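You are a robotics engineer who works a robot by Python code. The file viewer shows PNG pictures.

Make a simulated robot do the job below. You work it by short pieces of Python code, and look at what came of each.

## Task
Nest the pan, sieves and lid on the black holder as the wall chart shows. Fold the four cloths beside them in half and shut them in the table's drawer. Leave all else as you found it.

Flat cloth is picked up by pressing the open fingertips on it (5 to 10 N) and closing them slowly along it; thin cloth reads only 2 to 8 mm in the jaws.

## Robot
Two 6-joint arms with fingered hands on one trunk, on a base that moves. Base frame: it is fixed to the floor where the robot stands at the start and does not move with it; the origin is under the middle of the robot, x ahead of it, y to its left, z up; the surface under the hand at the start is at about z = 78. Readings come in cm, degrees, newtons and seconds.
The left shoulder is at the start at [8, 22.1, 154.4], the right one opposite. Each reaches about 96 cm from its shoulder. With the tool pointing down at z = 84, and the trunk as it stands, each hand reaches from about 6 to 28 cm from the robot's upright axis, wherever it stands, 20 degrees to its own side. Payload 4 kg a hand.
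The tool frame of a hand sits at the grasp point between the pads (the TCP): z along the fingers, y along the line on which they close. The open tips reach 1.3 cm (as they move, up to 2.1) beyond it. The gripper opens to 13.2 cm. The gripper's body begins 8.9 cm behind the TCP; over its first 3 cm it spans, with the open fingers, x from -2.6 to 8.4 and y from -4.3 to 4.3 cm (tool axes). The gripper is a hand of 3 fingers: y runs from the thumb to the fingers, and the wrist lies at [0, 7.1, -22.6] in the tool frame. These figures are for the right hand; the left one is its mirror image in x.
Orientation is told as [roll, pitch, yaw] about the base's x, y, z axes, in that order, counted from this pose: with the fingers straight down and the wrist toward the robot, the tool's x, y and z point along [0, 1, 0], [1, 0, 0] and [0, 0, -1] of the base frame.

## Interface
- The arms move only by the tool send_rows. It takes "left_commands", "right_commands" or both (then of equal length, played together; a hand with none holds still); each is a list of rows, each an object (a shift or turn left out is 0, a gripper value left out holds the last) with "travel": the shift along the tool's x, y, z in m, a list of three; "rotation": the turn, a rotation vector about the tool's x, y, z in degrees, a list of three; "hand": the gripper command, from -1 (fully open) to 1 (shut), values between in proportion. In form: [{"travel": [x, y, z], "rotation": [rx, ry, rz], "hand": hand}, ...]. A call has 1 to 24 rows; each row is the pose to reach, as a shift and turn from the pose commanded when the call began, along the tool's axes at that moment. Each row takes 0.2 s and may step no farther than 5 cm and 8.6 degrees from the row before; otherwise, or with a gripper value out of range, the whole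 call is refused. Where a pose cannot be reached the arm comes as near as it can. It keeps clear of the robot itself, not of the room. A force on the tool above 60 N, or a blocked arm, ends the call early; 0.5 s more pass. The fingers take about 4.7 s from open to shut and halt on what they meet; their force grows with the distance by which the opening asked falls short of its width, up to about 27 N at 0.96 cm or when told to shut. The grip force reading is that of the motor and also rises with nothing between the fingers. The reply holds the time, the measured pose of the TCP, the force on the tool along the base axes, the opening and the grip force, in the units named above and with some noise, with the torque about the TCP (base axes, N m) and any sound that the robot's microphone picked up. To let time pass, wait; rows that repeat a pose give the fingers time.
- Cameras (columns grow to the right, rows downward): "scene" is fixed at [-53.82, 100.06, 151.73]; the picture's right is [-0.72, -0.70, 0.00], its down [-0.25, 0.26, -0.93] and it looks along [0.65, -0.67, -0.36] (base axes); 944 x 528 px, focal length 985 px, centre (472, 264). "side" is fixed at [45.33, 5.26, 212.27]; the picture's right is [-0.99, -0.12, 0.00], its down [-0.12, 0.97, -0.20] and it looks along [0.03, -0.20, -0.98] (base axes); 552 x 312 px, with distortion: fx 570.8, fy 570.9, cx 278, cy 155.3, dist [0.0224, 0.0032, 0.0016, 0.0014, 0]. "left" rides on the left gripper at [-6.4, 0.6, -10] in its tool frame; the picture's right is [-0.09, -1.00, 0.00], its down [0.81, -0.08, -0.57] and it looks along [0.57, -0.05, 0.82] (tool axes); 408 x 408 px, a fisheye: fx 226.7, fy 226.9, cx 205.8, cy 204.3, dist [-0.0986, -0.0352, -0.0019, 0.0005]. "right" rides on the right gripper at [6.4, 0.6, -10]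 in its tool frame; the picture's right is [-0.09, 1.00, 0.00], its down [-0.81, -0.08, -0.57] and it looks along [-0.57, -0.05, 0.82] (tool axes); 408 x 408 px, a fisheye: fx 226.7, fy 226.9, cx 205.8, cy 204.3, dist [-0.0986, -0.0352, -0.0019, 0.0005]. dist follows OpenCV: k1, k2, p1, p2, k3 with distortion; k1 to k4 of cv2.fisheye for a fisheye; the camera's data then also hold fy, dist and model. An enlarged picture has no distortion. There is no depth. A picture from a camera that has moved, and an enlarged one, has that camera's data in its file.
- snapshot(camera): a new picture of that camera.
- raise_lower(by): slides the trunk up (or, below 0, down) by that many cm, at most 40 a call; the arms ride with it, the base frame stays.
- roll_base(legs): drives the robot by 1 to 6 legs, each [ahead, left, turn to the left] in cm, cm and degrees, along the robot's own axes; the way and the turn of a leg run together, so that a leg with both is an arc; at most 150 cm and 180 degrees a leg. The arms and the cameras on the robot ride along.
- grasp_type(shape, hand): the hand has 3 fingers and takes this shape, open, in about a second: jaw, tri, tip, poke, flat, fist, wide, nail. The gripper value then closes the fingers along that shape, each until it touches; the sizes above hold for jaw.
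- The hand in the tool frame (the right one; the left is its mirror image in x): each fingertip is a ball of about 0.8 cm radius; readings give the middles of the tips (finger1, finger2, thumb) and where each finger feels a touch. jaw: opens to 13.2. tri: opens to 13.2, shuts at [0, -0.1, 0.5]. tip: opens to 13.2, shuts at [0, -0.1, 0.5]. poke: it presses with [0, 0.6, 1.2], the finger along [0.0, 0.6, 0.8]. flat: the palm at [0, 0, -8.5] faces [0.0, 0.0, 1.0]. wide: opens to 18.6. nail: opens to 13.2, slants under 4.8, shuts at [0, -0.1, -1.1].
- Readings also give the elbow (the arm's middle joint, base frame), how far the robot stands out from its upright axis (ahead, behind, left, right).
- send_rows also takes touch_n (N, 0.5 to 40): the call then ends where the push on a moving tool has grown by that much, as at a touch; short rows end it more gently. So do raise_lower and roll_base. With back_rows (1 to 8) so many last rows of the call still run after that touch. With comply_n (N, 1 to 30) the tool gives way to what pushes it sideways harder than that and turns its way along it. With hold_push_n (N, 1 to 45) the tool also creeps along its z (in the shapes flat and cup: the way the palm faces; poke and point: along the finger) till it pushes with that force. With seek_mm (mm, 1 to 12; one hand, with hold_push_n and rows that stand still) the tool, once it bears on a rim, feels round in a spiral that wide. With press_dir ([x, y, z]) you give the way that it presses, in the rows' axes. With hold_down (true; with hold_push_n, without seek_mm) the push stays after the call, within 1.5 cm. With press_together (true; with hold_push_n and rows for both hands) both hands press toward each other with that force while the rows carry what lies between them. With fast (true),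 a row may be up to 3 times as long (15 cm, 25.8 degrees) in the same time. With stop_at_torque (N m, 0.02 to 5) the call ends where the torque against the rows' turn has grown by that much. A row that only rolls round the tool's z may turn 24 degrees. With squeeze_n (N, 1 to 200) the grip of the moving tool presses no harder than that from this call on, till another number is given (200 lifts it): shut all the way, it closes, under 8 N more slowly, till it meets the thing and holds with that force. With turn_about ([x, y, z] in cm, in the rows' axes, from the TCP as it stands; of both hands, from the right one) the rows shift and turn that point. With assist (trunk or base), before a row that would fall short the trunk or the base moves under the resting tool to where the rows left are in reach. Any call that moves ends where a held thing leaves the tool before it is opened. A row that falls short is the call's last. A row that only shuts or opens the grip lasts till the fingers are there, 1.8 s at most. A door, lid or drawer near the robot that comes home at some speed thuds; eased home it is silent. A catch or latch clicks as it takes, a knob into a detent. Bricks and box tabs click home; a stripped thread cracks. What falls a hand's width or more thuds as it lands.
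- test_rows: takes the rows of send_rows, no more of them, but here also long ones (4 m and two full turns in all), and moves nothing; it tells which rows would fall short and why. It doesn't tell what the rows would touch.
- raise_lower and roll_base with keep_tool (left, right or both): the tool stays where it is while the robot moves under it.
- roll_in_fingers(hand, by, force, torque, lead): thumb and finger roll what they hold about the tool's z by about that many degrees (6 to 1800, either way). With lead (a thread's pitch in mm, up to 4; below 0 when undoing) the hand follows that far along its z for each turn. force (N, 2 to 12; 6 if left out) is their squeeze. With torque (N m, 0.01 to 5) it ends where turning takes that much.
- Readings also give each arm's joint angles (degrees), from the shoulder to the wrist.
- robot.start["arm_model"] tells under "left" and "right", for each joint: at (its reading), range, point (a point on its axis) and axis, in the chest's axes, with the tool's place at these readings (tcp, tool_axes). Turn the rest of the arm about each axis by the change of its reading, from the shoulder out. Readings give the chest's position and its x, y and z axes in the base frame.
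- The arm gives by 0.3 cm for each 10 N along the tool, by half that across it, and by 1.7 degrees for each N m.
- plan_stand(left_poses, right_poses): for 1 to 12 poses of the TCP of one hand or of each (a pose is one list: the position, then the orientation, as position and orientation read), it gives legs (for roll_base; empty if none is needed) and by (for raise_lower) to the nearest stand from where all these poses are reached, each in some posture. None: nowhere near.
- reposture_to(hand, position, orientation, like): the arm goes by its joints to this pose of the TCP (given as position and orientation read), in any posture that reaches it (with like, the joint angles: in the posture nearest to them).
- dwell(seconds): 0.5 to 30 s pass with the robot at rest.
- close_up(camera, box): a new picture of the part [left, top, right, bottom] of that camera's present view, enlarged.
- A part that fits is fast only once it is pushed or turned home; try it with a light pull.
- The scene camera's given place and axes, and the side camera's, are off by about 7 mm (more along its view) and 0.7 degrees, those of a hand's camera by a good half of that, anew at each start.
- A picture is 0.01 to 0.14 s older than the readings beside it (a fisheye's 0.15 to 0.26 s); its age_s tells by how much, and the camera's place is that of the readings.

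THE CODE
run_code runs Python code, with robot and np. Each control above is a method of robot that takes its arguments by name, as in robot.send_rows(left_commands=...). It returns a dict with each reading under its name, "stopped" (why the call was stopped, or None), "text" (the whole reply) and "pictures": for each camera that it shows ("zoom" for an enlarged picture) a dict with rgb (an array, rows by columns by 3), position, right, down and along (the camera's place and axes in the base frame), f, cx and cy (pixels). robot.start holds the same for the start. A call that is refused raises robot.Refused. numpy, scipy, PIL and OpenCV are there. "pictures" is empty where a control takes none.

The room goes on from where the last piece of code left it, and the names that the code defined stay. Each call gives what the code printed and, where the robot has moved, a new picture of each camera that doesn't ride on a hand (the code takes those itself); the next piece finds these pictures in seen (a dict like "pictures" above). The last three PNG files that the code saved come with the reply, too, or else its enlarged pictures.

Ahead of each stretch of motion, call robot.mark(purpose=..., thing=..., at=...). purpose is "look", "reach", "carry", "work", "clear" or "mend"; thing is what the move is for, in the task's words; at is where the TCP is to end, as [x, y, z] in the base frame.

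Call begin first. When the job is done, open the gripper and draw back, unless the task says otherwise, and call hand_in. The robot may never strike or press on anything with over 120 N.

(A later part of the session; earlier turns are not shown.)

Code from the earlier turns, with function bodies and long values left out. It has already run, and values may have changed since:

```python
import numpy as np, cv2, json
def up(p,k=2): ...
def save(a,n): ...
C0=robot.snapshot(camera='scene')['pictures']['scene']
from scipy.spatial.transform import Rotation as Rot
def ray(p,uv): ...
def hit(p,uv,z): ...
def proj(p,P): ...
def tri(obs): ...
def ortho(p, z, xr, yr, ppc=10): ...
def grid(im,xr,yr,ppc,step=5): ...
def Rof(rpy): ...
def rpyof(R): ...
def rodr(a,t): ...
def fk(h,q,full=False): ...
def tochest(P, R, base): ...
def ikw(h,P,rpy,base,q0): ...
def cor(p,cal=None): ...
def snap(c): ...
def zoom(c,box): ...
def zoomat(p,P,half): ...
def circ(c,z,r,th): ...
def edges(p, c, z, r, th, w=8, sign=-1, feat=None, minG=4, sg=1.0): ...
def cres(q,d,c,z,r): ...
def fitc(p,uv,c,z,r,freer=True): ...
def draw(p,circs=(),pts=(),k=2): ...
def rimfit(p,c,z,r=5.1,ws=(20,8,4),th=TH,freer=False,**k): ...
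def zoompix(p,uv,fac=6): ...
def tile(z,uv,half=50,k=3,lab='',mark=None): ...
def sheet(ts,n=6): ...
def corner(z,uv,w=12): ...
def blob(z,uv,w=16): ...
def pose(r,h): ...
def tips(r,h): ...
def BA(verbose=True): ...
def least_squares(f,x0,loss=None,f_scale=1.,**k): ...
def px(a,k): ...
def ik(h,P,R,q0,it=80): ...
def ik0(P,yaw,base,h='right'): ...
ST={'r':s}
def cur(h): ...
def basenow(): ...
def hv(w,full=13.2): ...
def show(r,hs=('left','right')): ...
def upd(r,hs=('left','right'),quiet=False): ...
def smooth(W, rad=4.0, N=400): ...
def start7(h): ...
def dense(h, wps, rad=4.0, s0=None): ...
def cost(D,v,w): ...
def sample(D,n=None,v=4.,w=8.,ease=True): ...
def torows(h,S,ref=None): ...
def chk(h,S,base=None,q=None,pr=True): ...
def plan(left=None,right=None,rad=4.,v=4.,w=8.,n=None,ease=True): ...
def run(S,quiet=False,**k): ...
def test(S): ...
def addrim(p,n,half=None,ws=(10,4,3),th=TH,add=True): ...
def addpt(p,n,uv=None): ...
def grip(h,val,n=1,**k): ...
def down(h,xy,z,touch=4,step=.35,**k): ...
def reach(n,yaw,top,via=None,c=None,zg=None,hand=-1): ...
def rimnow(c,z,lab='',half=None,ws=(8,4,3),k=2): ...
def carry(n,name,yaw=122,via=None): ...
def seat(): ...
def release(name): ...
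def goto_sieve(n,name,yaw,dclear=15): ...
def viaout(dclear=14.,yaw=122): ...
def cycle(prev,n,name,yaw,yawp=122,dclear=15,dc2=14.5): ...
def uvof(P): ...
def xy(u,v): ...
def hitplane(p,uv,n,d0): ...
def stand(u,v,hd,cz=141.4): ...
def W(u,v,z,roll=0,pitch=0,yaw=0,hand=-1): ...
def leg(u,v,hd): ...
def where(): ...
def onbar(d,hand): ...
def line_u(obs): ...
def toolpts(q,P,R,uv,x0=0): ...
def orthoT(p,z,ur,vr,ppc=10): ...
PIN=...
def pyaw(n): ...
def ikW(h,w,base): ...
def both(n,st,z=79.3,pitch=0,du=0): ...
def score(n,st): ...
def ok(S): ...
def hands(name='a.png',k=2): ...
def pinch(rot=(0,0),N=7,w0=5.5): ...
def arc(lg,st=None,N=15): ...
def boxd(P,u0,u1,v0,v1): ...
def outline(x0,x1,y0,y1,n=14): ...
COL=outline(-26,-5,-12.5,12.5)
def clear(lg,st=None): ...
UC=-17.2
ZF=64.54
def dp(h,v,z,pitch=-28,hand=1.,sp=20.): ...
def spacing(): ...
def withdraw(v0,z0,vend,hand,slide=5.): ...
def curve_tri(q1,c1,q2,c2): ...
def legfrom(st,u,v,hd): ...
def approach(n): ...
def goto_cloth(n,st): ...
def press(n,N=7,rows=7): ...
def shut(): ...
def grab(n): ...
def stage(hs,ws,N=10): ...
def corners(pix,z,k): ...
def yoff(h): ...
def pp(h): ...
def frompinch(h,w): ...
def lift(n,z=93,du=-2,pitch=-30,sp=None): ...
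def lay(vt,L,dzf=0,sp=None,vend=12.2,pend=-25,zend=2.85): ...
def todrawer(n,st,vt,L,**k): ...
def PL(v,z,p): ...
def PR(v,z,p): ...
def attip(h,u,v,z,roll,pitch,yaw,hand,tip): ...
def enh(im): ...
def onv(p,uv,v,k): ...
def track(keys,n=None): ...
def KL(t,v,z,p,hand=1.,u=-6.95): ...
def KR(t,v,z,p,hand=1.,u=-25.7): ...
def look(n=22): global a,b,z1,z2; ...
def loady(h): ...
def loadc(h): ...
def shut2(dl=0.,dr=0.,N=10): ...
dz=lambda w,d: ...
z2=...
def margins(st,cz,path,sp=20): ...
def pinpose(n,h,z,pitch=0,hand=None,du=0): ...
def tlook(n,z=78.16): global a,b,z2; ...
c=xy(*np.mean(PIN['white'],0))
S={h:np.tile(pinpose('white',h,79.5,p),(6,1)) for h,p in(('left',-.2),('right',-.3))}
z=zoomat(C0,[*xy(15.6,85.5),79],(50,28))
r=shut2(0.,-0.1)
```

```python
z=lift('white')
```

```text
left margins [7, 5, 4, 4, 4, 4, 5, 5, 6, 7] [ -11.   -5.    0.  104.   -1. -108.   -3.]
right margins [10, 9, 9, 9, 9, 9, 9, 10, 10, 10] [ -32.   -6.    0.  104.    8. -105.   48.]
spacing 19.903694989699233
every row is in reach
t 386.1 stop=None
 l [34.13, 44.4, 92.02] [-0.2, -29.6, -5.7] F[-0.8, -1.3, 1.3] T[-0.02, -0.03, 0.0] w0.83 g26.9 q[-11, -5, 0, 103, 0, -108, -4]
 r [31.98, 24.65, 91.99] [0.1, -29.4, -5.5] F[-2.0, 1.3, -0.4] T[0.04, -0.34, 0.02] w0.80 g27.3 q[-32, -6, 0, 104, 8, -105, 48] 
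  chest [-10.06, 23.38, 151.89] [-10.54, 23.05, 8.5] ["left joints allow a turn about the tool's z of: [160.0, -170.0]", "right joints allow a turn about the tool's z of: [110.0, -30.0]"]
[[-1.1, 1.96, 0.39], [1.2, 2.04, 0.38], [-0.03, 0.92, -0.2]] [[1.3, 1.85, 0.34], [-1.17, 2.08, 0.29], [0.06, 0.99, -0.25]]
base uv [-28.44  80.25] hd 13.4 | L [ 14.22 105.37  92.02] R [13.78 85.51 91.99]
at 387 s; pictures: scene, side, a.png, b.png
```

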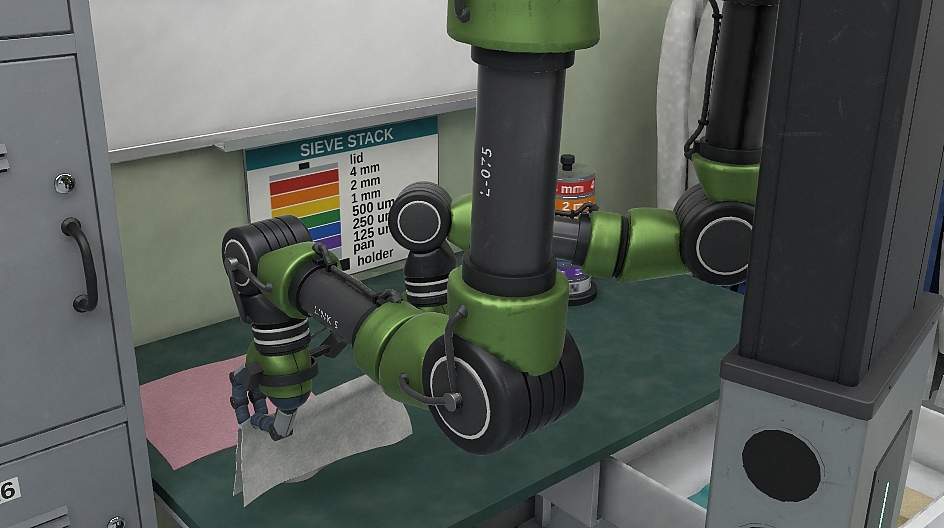

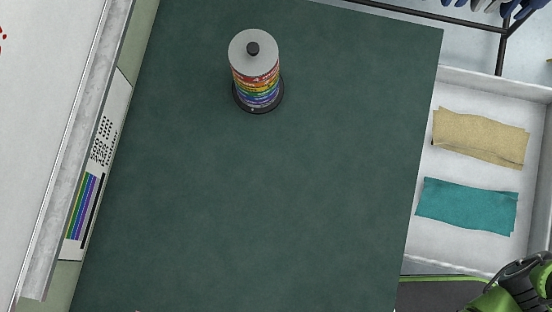

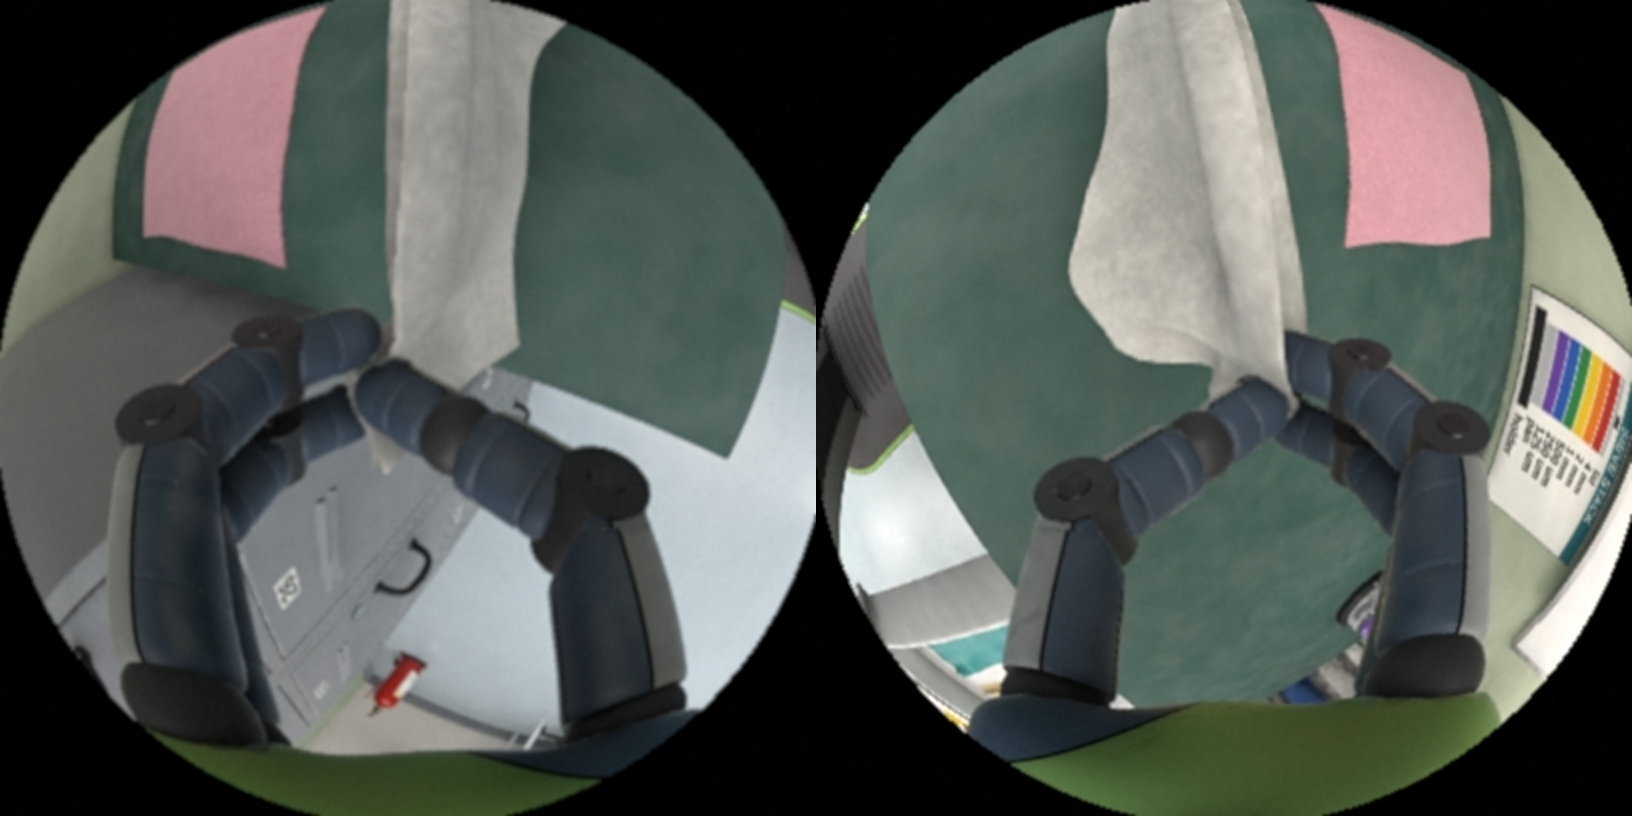

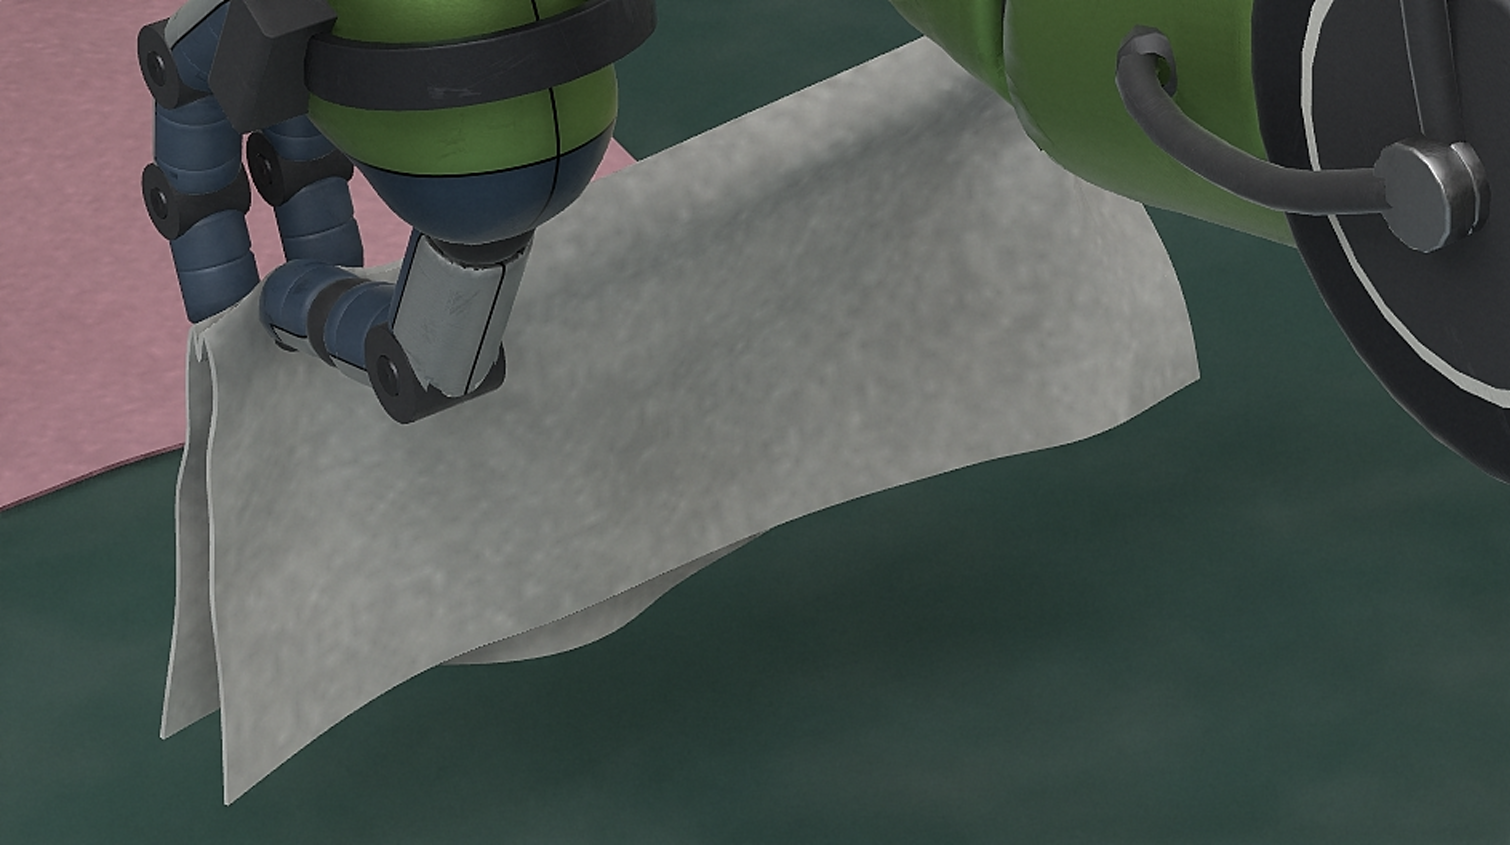

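```python
for uv in[(162,738),(227,804),(197,325)]: print(onv(z,uv,108.2,1.6))
print('right near corner',onv(z,(1199,378),83.2,1.6))
print('mid bottom near',onv(z,(770,528),97,1.6),'far',onv(z,(600,640),99,1.6))
print(uvof(pp('left')),uvof(pp('right')),yoff('left'),yoff('right'))
lg=leg(-18.5,68,-86);clear(lg)
path=[(55,22,-22),(55,12,-8),(54.3,10.4,-5),(52,9,-2.5),(49,7.4,1),(46.8,4.6,4.5),(45.5,2.8,6),(41,3,-1)]
for st in[(-18.5,68,-86),(-18.5,70,-86),(-18.5,72,-88)]:
    margins(st,151.9,path)
```

```text
[[ 17.36 108.2   82.15]]
[[ 14.62 108.2   81.99]]
[[ 14.01 108.2   93.59]]
right near corner [[14.32 83.2  82.44]]
mid bottom near [[11.16 97.   85.66]] far [[15.03 99.   81.77]]
[[ 15.49 105.35  92.74]] [[15.07 85.5  92.72]] 1.46 1.4775
leg [ 17.4  -4.5 -99.4] clear col-drawer 5.9 col-table 6.4 base-leg 15.3 hand-stack 22.7 hand-locker 15.7
(-18.5, 68, -86) 151.9 left [(117, 28), (94, 25), (88, 23), (82, 20), (73, 17), (58, 19), (46, 23), (48, 27)]
(-18.5, 68, -86) 151.9 right [(117, 32), (94, 30), (89, 28), (84, 24), (75, 20), (61, 21), (50, 23), (53, 27)]
(-18.5, 70, -86) 151.9 left [(117, 25), (93, 22), (87, 21), (81, 18), (71, 16), (55, 19), (41, 23), (43, 27)]
(-18.5, 70, -86) 151.9 right [(117, 29), (94, 27), (88, 25), (82, 22), (73, 19), (58, 20), (47, 23), (49, 27)]
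(-18.5, 72, -88) 151.9 left [(116, 23), (92, 21), (86, 20), (80, 18), (69, 16), (53, 19), (38, 24), (40, 28)]
(-18.5, 72, -88) 151.9 right [(116, 25), (92, 24), (87, 22), (80, 19), (70, 17), (54, 20), (41, 24), (43, 28)]
at 387 s; pictures: none, as the robot has not moved
```

```python
def equiv(w,st):
    # pose w (base frame) for robot at table stand st -> same pose relative to the robot as it stands now
    x,y,h=ST['r']['robot x, y, heading'];p=xy(st[0],st[1]);d=h-(st[2]-4.95)
    R2=Rot.from_euler('z',d,degrees=True).as_matrix()[:2,:2];w=np.array(w,float);o=w.copy();o[:2]=np.array([x,y])+R2@(w[:2]-p);o[5]=w[5]+d;return o
print(COL.min(0),COL.max(0),UC)
path=[(50,25,-24),(53.5,19,-14),(55,13,-4),(55,10.8,0),(52,9,3),(49,7.4,5),(46.3,4.6,6),(44.3,2.8,6),(40,3,-1)]
for st in[(-18.5,68,-88),(-18.5,70,-88),(-18.5,71.5,-88)]:
    margins(st,151.9,path)
    S={h:np.array([equiv(W(u,v,ZF+z,0,p,-90,1.),st) for v,z,p in path]) for h,u in(('left',UC+10),('right',UC-10))}
    print(robot.test_rows(**{h+'_commands':torows(h,x) for h,x in S.items()})['text'])
a,b=snap('left'),snap('right')
for zz in(83,84,85): 
    d=ray(b,np.array([[126.5,137.5],[148,173.]]));o=np.array(b['position']);print(uvof(o+d*((zz-o[2])/d[:,2])[:,None]))
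```

```text
[-26.  -12.5] [-5.  12.5] -17.2
(-18.5, 68, -88) 151.9 left [(122, 20), (110, 21), (95, 20), (88, 18), (79, 15), (70, 14), (57, 18), (45, 23), (48, 26)]
(-18.5, 68, -88) 151.9 right [(121, 22), (110, 24), (95, 23), (88, 21), (80, 18), (71, 16), (58, 19), (47, 24), (49, 27)]
every row is in reach
left fingertips at the last pose, as now bent (base frame): [[18.2, 36.6, 67.1], [18.0, 39.0, 67.1], [17.0, 37.6, 67.7]]
right fingertips at the last pose, as now bent (base frame): [[20.2, 19.0, 67.1], [20.6, 16.6, 67.2], [19.3, 17.7, 67.8]]
(-18.5, 70, -88) 151.9 left [(121, 18), (109, 19), (94, 17), (87, 16), (78, 14), (68, 13), (53, 18), (41, 23), (43, 27)]
(-18.5, 70, -88) 151.9 right [(121, 19), (109, 21), (94, 20), (87, 19), (78, 16), (69, 15), (55, 19), (43, 24), (45, 28)]
every row is in reach
left fingertips at the last pose, as now bent (base frame): [[20.2, 36.8, 67.1], [20.0, 39.2, 67.1], [19.0, 37.9, 67.7]]
right fingertips at the last pose, as now bent (base frame): [[22.2, 19.2, 67.1], [22.6, 16.8, 67.2], [21.3, 17.9, 67.8]]
(-18.5, 71.5, -88) 151.9 left [(120, 16), (109, 17), (93, 16), (86, 15), (76, 13), (66, 13), (51, 18), (36, 24), (39, 28)]
(-18.5, 71.5, -88) 151.9 right [(120, 17), (109, 19), (93, 18), (86, 17), (77, 15), (67, 14), (52, 19), (39, 25), (41, 28)]
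every row is in reach
left fingertips at the last pose, as now bent (base frame): [[21.7, 37.0, 67.1], [21.5, 39.4, 67.1], [20.4, 38.0, 67.7]]
right fingertips at the last pose, as now bent (base frame): [[23.7, 19.3, 67.1], [24.1, 17.0, 67.3], [22.8, 18.0, 67.8]]
[[11.72 87.35 83.  ]
 [12.84 83.57 83.  ]]
[[11.59 87.6  84.  ]
 [12.66 84.03 84.  ]]
[[11.47 87.85 85.  ]
 [12.47 84.49 85.  ]]
at 392 s; pictures: scene, side
```

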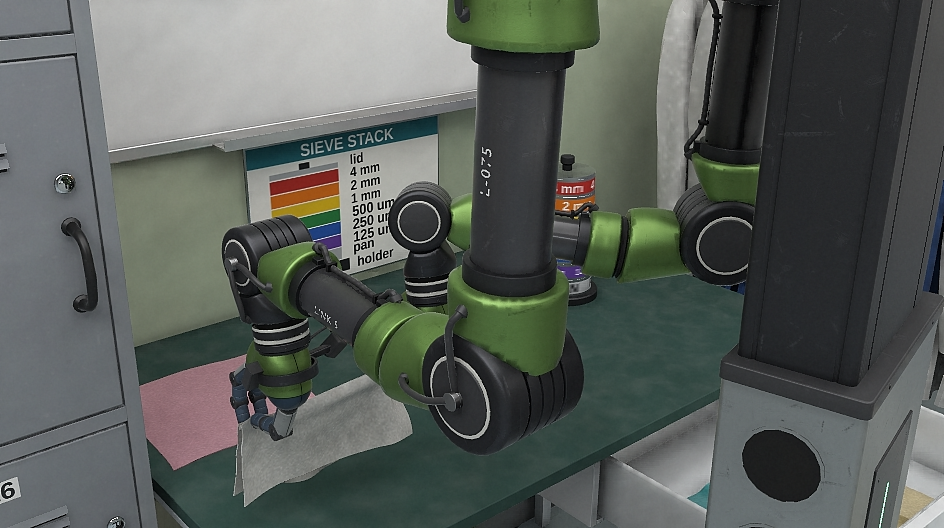

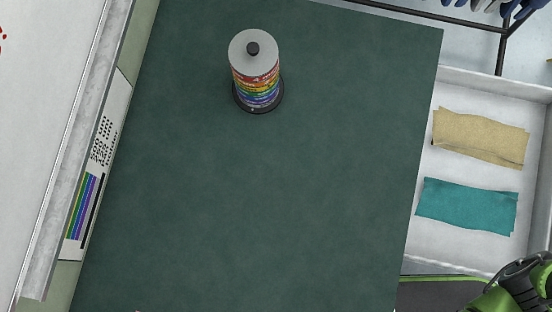

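```python
lg=leg(-18.5,68,-87);clear(lg)
c=xy(UC,44);robot.mark(purpose='carry',thing='white cloth',at=[float(c[0]),float(c[1]),ZF+2.8])
r=upd(robot.roll_base(legs=[lg]));where();print(r['left_fingertips'],r['right_fingertips']);hands()
z1=zoom('side',[400,40,552,312]);save(up(z1,1.3),'b.png')
```

```text
leg [  17.4   -4.4 -100.4] clear col-drawer 5.9 col-table 6.3 base-leg 15.1 hand-stack 22.8 hand-locker 15.7
t 396.6 stop=None
 l [11.05, -37.24, 91.99] [-0.2, -29.6, -106.3] F[-0.8, 0.6, 1.3] T[0.04, 0.09, -0.01] w0.80 g27.1 q[-11, -5, 0, 103, 0, -108, -4]
 r [-7.95, -31.52, 91.96] [0.0, -29.6, -106.3] F[1.5, 2.0, -0.1] T[-0.37, 0.01, 0.06] w0.80 g27.1 q[-32, -6, 0, 104, 8, -105, 48] 
  chest [-1.49, 10.0, 151.89] [-1.14, 10.17, -92.0] ['cut short: leg 1']
base uv [-17.96  68.22] hd -87.0 | L [-1.73 22.04 91.99] R [-21.15  26.1   91.96]
[[-1.1, 1.96, 0.39], [1.21, 2.01, 0.36], [-0.03, 0.92, -0.2]] [[1.18, 2.05, 0.39], [-1.17, 2.08, 0.29], [0.06, 0.99, -0.25]]
at 398 s; pictures: scene, side, a.png, b.png
```

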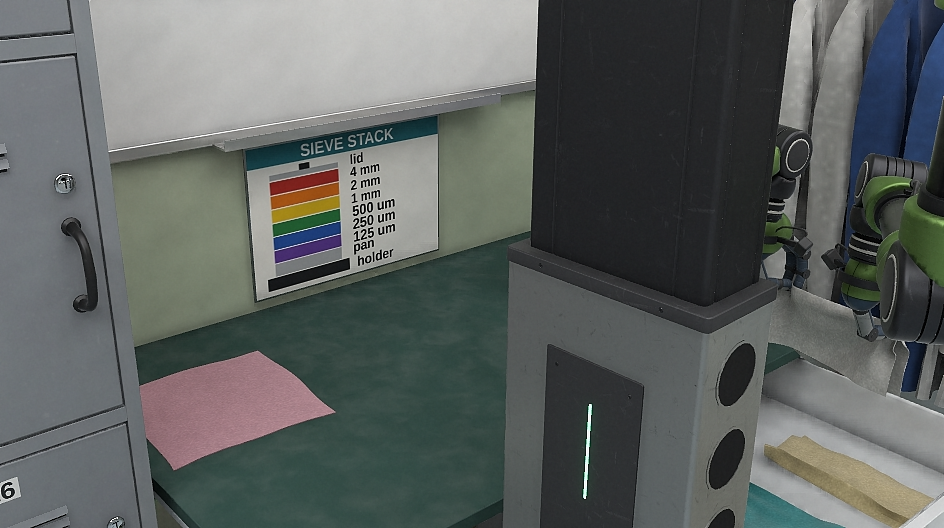

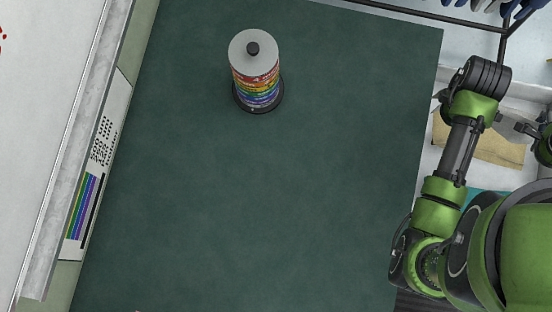

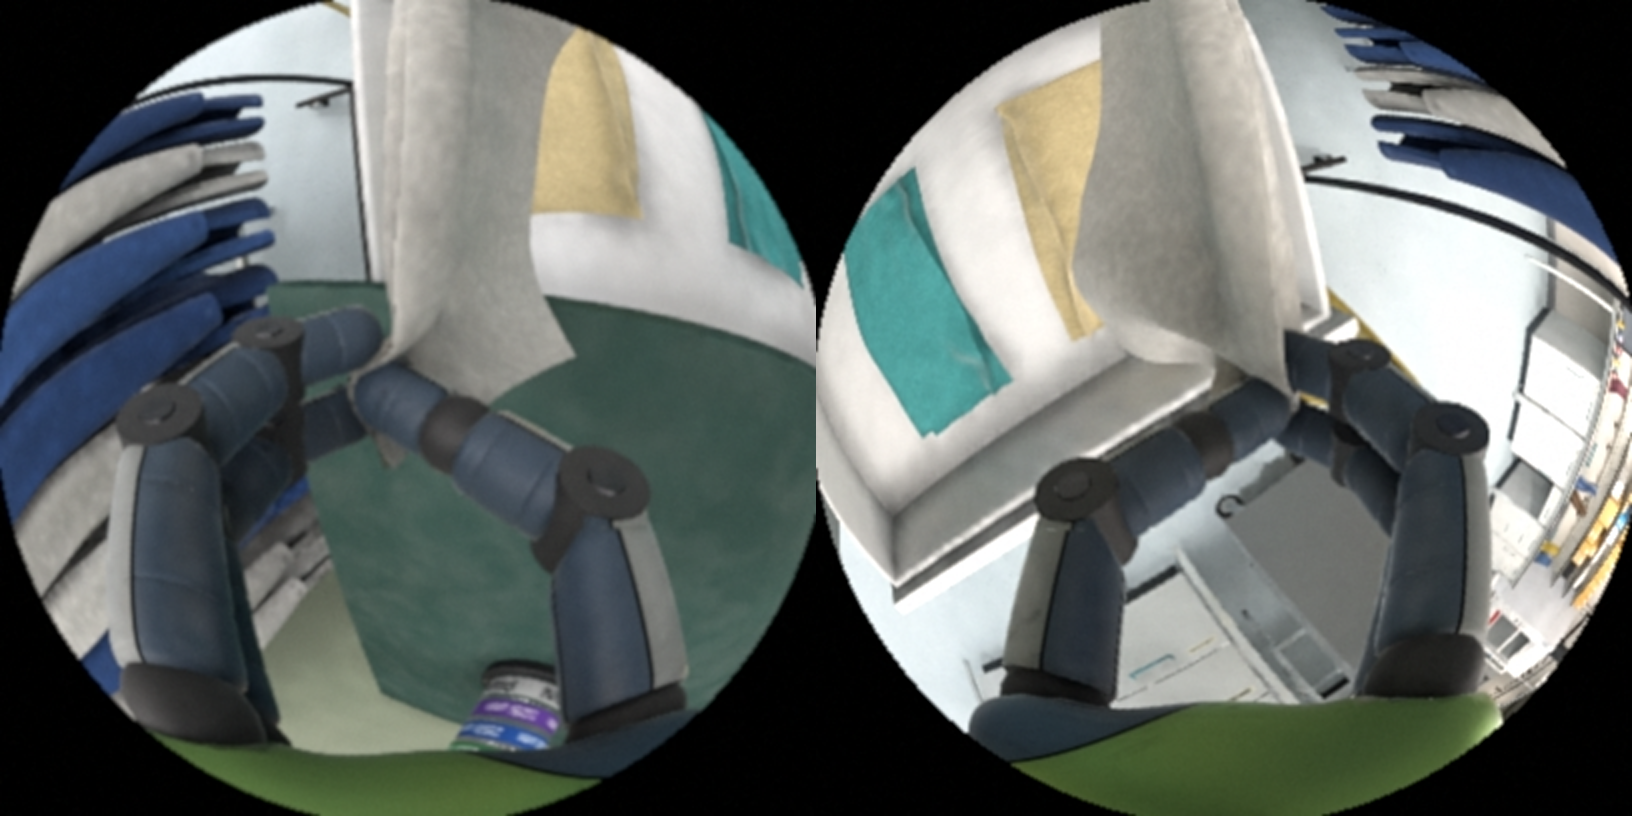

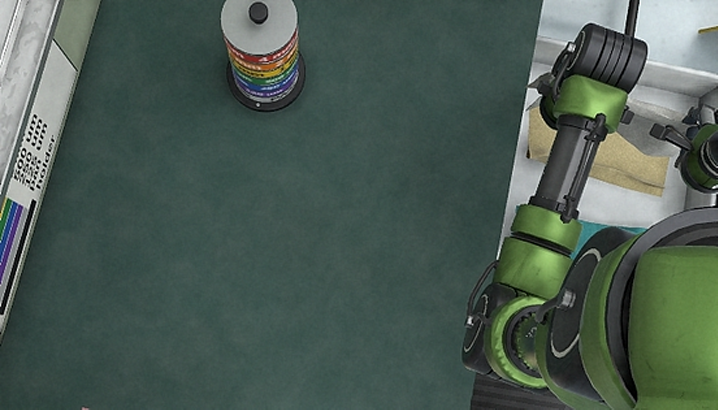

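```python
print(ST['r']['text'])
st=(-17.96,68.22,-87)
for pth in([(43,11.5,-4),(40,9.5,0),(37,7.4,2),(34.5,4.6,4),(32.8,2.8,5)],[(43,11.5,-4),(40,9.5,0),(37,7.4,0),(34.5,4.6,0),(32.8,2.8,0),(32.8,2.8,-4),(30,3.5,-4)]):
    margins(st,151.9,pth)
```

```text
time_s: 396.6
left_position: [11.05, -37.24, 91.99]
left_orientation: [-0.2, -29.6, -106.3]
left_contact_force: [-0.8, 0.6, 1.3]
left_ft_torque: [0.04, 0.09, -0.01]
left_width: 0.8
left_grasp_force: 27.1
left_shape: jaw
left_fingertips: [[-1.1, 1.96, 0.39], [1.21, 2.01, 0.36], [-0.03, 0.92, -0.2]]
left_joint angles: [-11.0, -5.4, 0.0, 103.3, -0.5, -108.3, -3.5]
left_elbow: [20.3, 1.3, 114.2]
right_position: [-7.95, -31.52, 91.96]
right_orientation: [0.0, -29.6, -106.3]
right_contact_force: [1.5, 2.0, -0.1]
right_ft_torque: [-0.37, 0.01, 0.06]
right_width: 0.8
right_grasp_force: 27.1
right_shape: jaw
right_fingertips: [[1.18, 2.05, 0.39], [-1.17, 2.08, 0.29], [0.06, 0.99, -0.25]]
right_joint angles: [-32.3, -6.0, 0.0, 103.9, 7.7, -104.9, 48.2]
right_elbow: [-23.9, 3.2, 114.2]
trunk travel left (down, up): [-77.2, 6.8]
robot x, y, heading: [-1.14, 10.17, -92.0]
stands out: [51.0, 29.0, 30.0, 32.0]
chest position: [-1.49, 10.0, 151.89]
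chest axes: [[-0.0349, -0.9994, -0.002], [0.9994, -0.0349, 0.0004], [-0.0004, -0.002, 1.0]]
cut short: leg 1
(-17.96, 68.22, -87) 151.9 left [(81, 12), (68, 12), (54, 15), (26, 26), 'x']
(-17.96, 68.22, -87) 151.9 right [(83, 13), (71, 12), (58, 15), (36, 23), 'x']
(-17.96, 68.22, -87) 151.9 left [(81, 12), (68, 12), (56, 16), (37, 25), 'x', (26, 35), 'x']
(-17.96, 68.22, -87) 151.9 right [(83, 13), (71, 12), (60, 16), (44, 24), (25, 33), (36, 32), (30, 33)]
at 398 s; pictures: none, as the robot has not moved
```

```python
SP=19.9;uL,uR=UC+SP/2,UC-SP/2
def KK(keys,hs=('left','right')):
    return {h:[(k[0],W(uL if h=='left' else uR,k[1],ZF+k[2],0,k[3],-90,1. if len(k)<5 else k[4])) for k in keys] for h in hs}
S=track(KK([(9,43,24.5,-24),(14,52.6,19,-12),(19,54.7,12.8,-2)]))
print(np.round(np.linalg.norm(S['left'][:,:3]-S['right'][:,:3],axis=1),2))
if ok(S):
    r=run(S);where();print(r['left_fingertips'],r['right_fingertips']);a,b=hands()
    z1=zoom('side',[380,170,552,312]);z2=zoom('scene',[700,330,944,528]);save(np.hstack([up(z1,1.3)[:520],up(z2,1.3)[:520]]),'b.png')
```

```text
left margins [7, 7, 8, 8, 9, 10, 11, 12, 14, 15, 16, 17, 17, 18, 18, 18, 18, 18, 17] [-45. -26.   0.  94.  24. -98.  38.]
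right margins [10, 10, 10, 11, 12, 12, 13, 14, 16, 17, 18, 20, 21, 21, 21, 22, 22, 22, 21] [-47. -27.   0.  94.  28. -94.  45.]
[19.8  19.78 19.79 19.81 19.84 19.87 19.89 19.91 19.9  19.89 19.89 19.89 19.9  19.9  19.9  19.9  19.9  19.9  19.9 ]
every row is in reach
t 406.9 stop=None
 l [8.42, -4.2, 77.35] [0.0, -2.2, -94.9] F[-2.4, 0.2, 0.6] T[-0.06, -0.12, 0.0] w0.80 g26.5 q[-44, -26, 0, 94, 24, -97, 38]
 r [-11.37, -2.45, 77.33] [-0.3, -2.3, -94.7] F[1.8, 0.1, -0.5] T[-0.02, 0.03, 0.03] w0.74 g26.8 q[-48, -27, 0, 94, 28, -93, 46] 
  chest [-1.43, 10.27, 151.89] [-1.13, 10.17, -91.9] ["left joints allow a turn about the tool's z of: [230.0, -100.0]", "right joints allow a turn about the tool's z of: [90.0, -240.0]"]
base uv [-17.95  68.23] hd -87.0 | L [-7.2  54.73 77.35] R [-27.07  54.77  77.33]
[[-1.1, 1.96, 0.39], [1.21, 2.01, 0.36], [-0.03, 0.92, -0.2]] [[1.17, 1.88, 0.38], [-1.27, 2.12, 0.45], [0.06, 0.99, -0.25]]
Traceback (most recent call last):
  File "code141", line 8, in <module>
    z1=zoom('side',[380,170,552,312]);z2=zoom('scene',[700,330,944,528]);save(np.hstack([up(z1,1.3)[:520],up(z2,1.3)[:520]]),'b.png')
                                                                              ~~~~~~~~~^^^^^^^^^^^^^^^^^^^^^^^^^^^^^^^^^^^^^
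ValueError: all the input array dimensions except for the concatenation axis must match exactly, but along dimension 0, the array at index 0 has size 410 and the array at index 1 has size 520
at 408 s; pictures: scene, side, a.png
```

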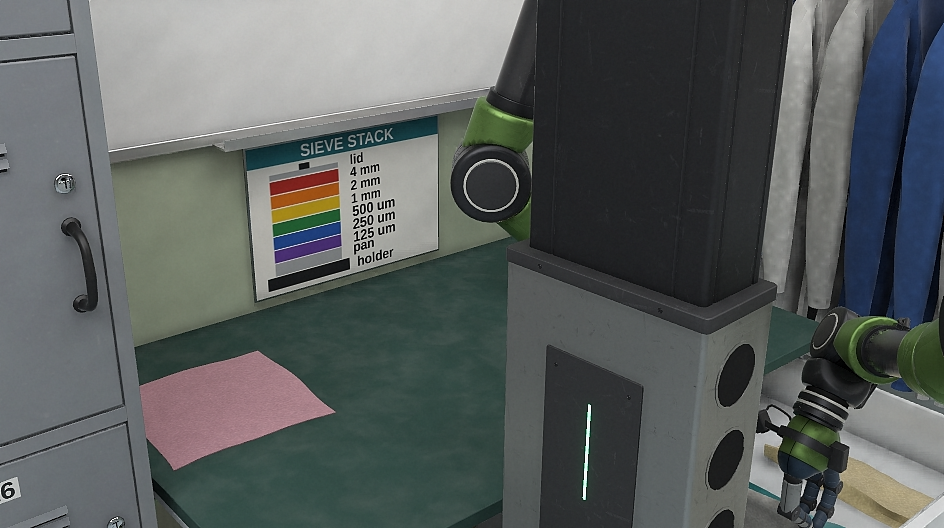

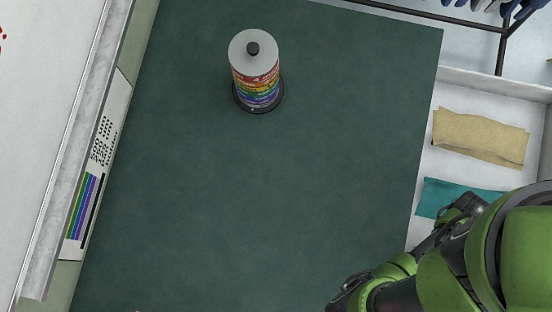

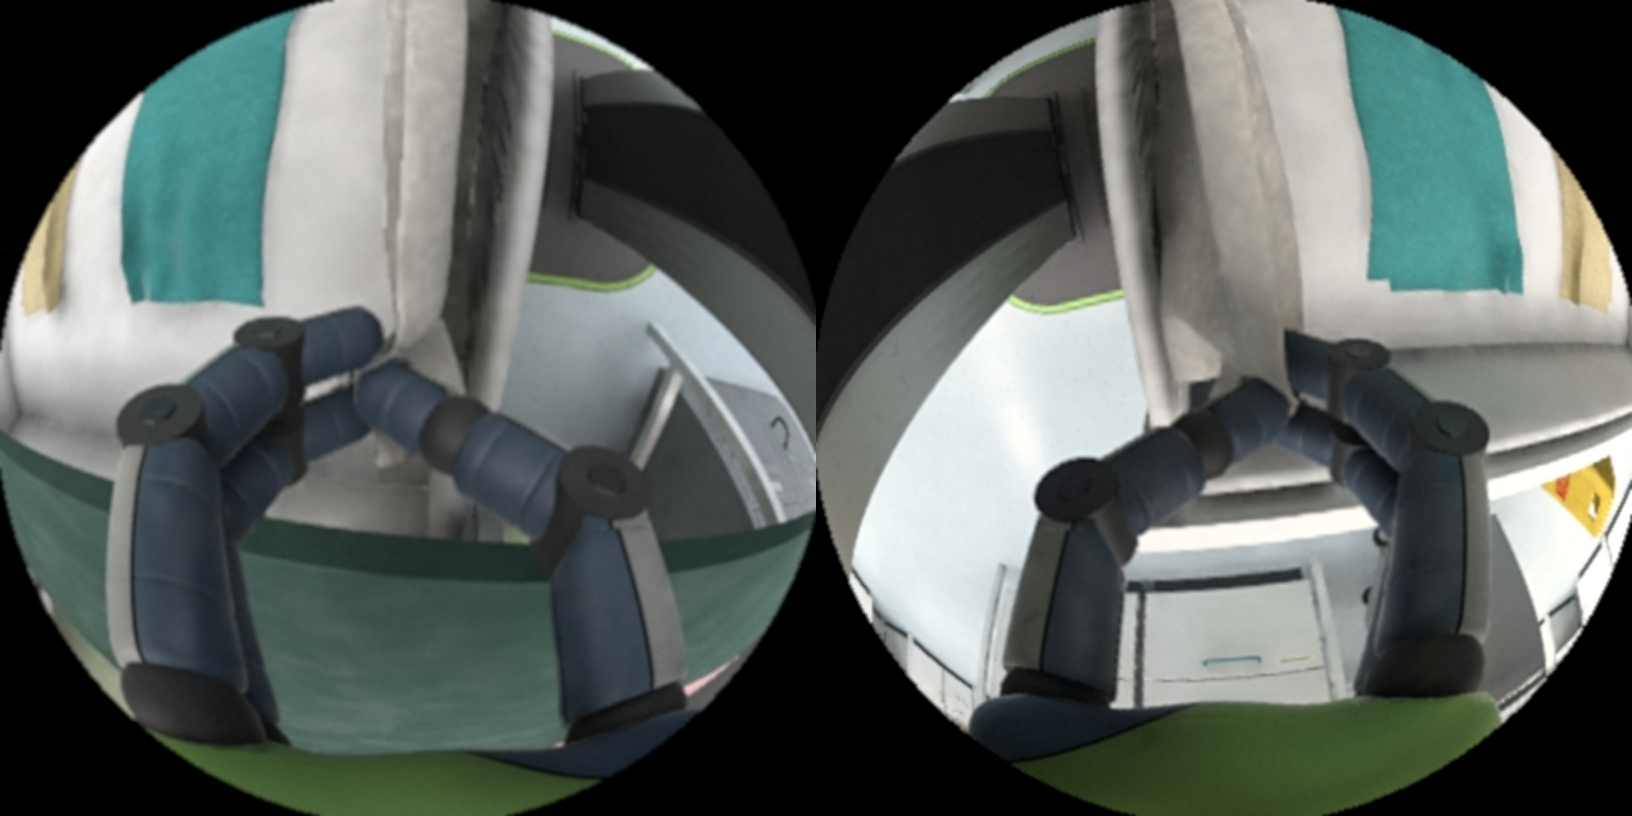

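```python
S=track(KK([(3,54.3,11.1,1),(5,52.7,10.3,3),(8,50,9.2,4.5),(11,47.4,7.5,5.5),(15,44.9,4.7,6),(18,43.7,2.9,6)]))
def look(vr=(31,60)):
    global a,b,z1,z2
    a,b=hands();z1=zoom('side',[410,160,530,280])
    save(np.hstack([grid(orthoT(p,64.8,(-33,2),vr,18),(-33,2),vr,18) for p in(a,b,z1)]),'b.png')
if ok(S):
    r=run(S);where();print(r['left_fingertips'],r['right_fingertips']);look()
```

```text
left margins [17, 17, 16, 15, 14, 13, 12, 12, 12, 13, 13, 14, 15, 17, 18, 20, 22, 23] [-26.   5.   0.  43.  16. -92.  17.]
right margins [21, 20, 19, 18, 17, 16, 15, 15, 14, 14, 15, 16, 17, 18, 19, 21, 22, 24] [-24.   2.   0.  47.  19. -91.  20.]
every row is in reach
t 416.3 stop=None
 l [7.4, -15.21, 67.42] [0.2, 6.0, -94.9] F[-2.0, 0.2, 0.0] T[-0.01, 0.0, 0.0] w0.80 g27.4 q[-26, 4, 0, 44, 16, -92, 17]
 r [-12.42, -13.49, 67.47] [0.5, 6.3, -94.8] F[1.8, -0.3, -0.2] T[0.06, -0.04, 0.03] w0.74 g26.7 q[-24, 1, 0, 48, 19, -92, 20] 
  chest [-1.44, 10.05, 151.89] [-1.13, 10.17, -91.9] ["left joints allow a turn about the tool's z of: [190.0, -140.0]", "right joints allow a turn about the tool's z of: [130.0, -200.0]"]
base uv [-17.95  68.23] hd -87.0 | L [-7.27 43.68 67.42] R [-27.16  43.68  67.47]
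[[-1.1, 1.96, 0.39], [1.21, 2.01, 0.36], [-0.03, 0.92, -0.2]] [[1.17, 1.88, 0.38], [-1.27, 2.12, 0.45], [0.06, 0.99, -0.25]]
at 418 s; pictures: scene, side, a.png, b.png
```

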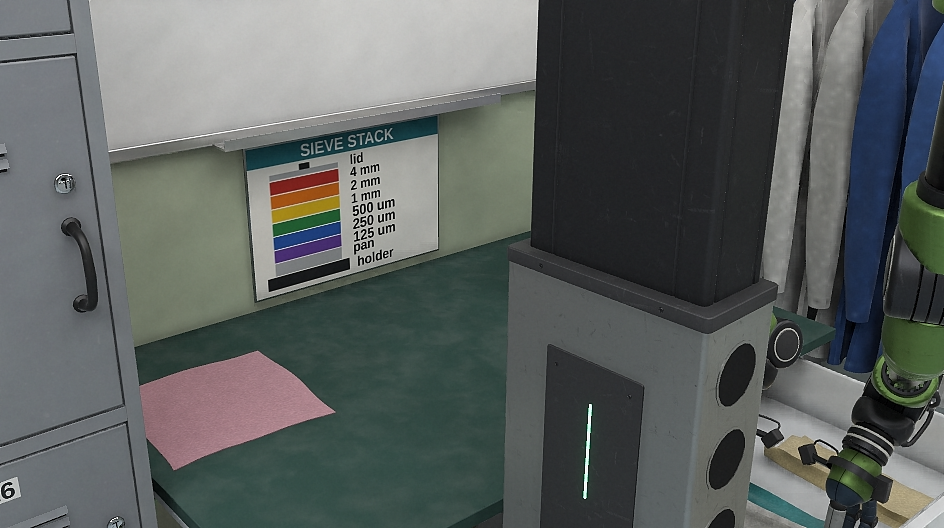

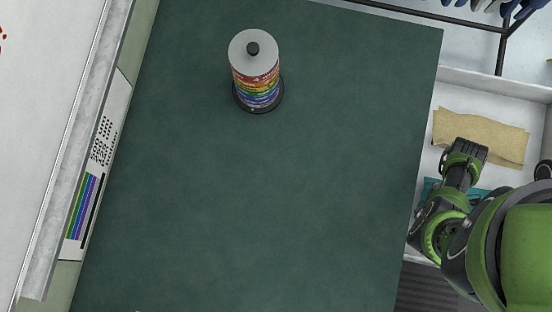

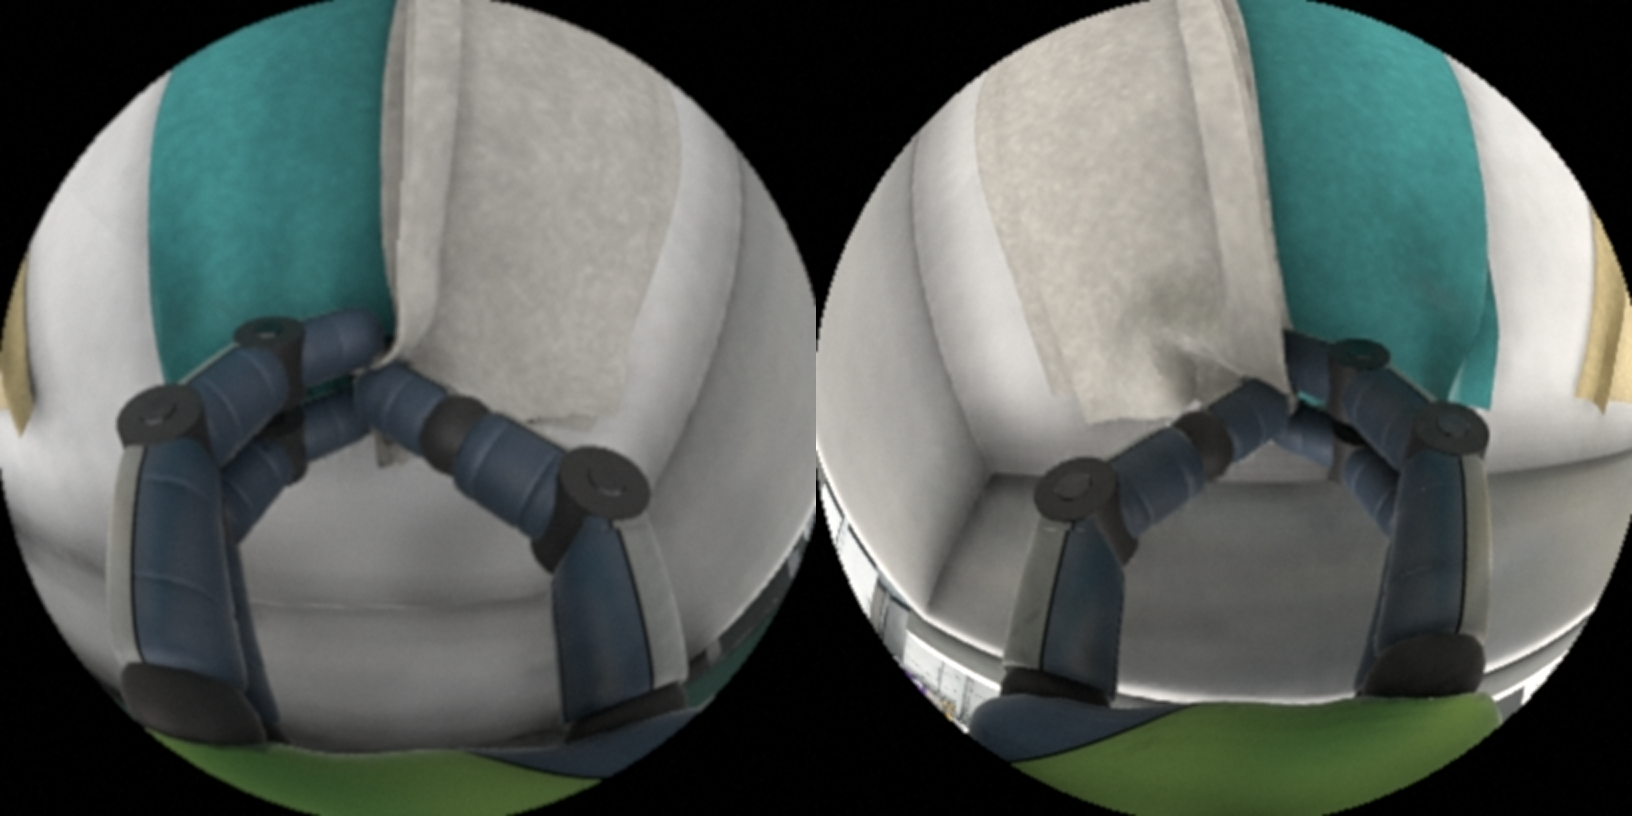

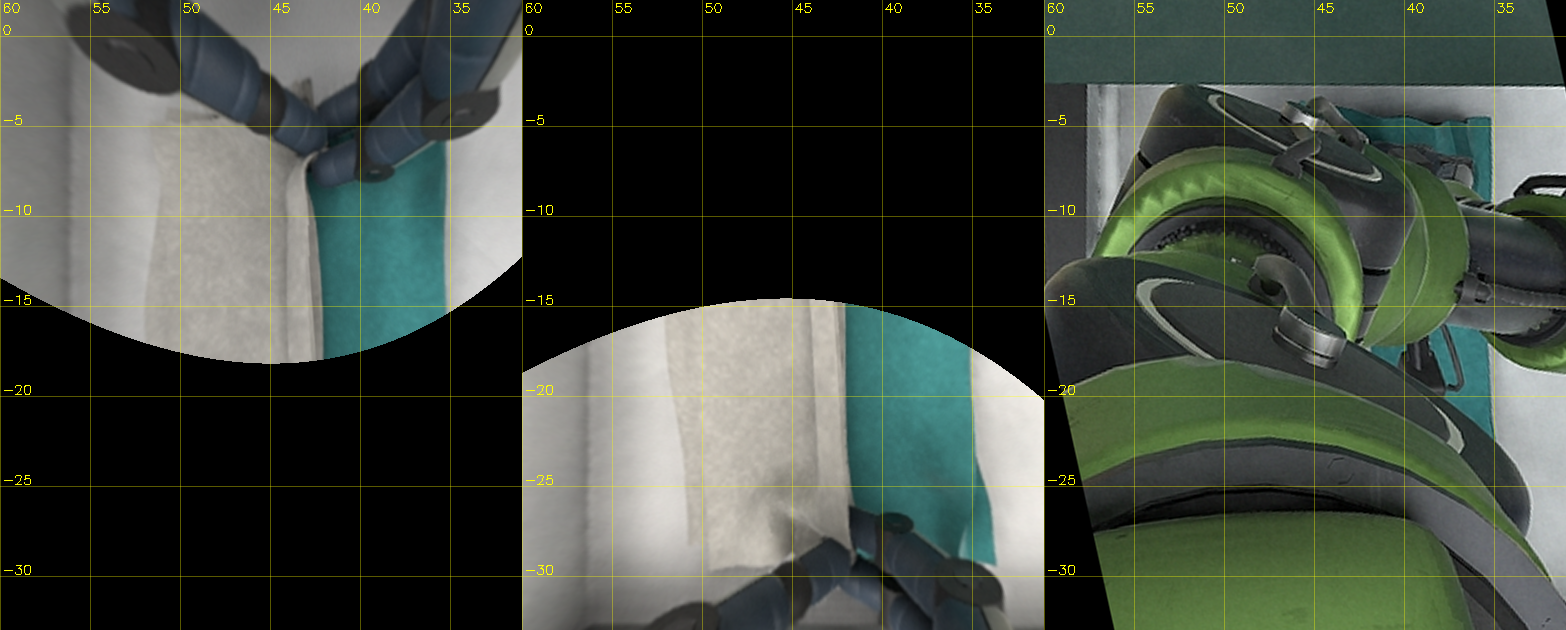

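```python
c=xy(UC,37);robot.mark(purpose='clear',thing='white cloth',at=[float(c[0]),float(c[1]),ZF+16])
S=track(KK([(2,43.1,2.95,5.5,hv(1.7)),(5,41.7,3.15,4,hv(2.9)),(9,38.0,3.65,-1,hv(2.9)),(12,37.3,8.5,-10,hv(2.9)),(16,36.5,16,-22,hv(5.8))]))
if ok(S):
    r=run(S);where();print(r['left_fingertips'],r['right_fingertips']);look((27,56))
```

```text
left margins [23, 24, 24, 24, 24, 24, 25, 26, 26, 25, 23, 22, 21, 21, 21, 21] [-30. -16.   0.  94.   8. -94.  26.]
right margins [24, 24, 24, 24, 24, 24, 25, 26, 26, 25, 24, 23, 22, 22, 22, 22] [-28. -19.   0.  96.   9. -93.  31.]
every row is in reach
t 421.8 stop=None
 l [6.83, -22.42, 80.53] [0.0, -21.9, -95.0] F[0.1, 0.4, 0.7] T[-0.05, 0.01, 0.02] w5.76 g0.0 q[-29, -16, 0, 94, 8, -94, 26]
 r [-13.03, -20.56, 80.54] [-0.2, -21.8, -95.1] F[-0.4, 2.1, 0.0] T[-0.34, -0.06, 0.01] w5.70 g0.0 q[-29, -18, 0, 96, 9, -93, 31] 
  chest [-1.43, 10.2, 151.89] [-1.13, 10.17, -91.9] ["left joints allow a turn about the tool's z of: [210.0, -130.0]", "right joints allow a turn about the tool's z of: [120.0, -220.0]"]
base uv [-17.95  68.23] hd -87.0 | L [-7.21 36.44 80.53] R [-27.16  36.58  80.54]
[[-1.22, 3.76, 0.61], [1.22, 3.62, 0.55], [-0.07, -3.72, 0.44]] [[1.24, 3.67, 0.51], [-1.21, 3.63, 0.53], [0.02, -3.78, 0.46]]
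at 422 s; pictures: scene, side, a.png, b.png
```

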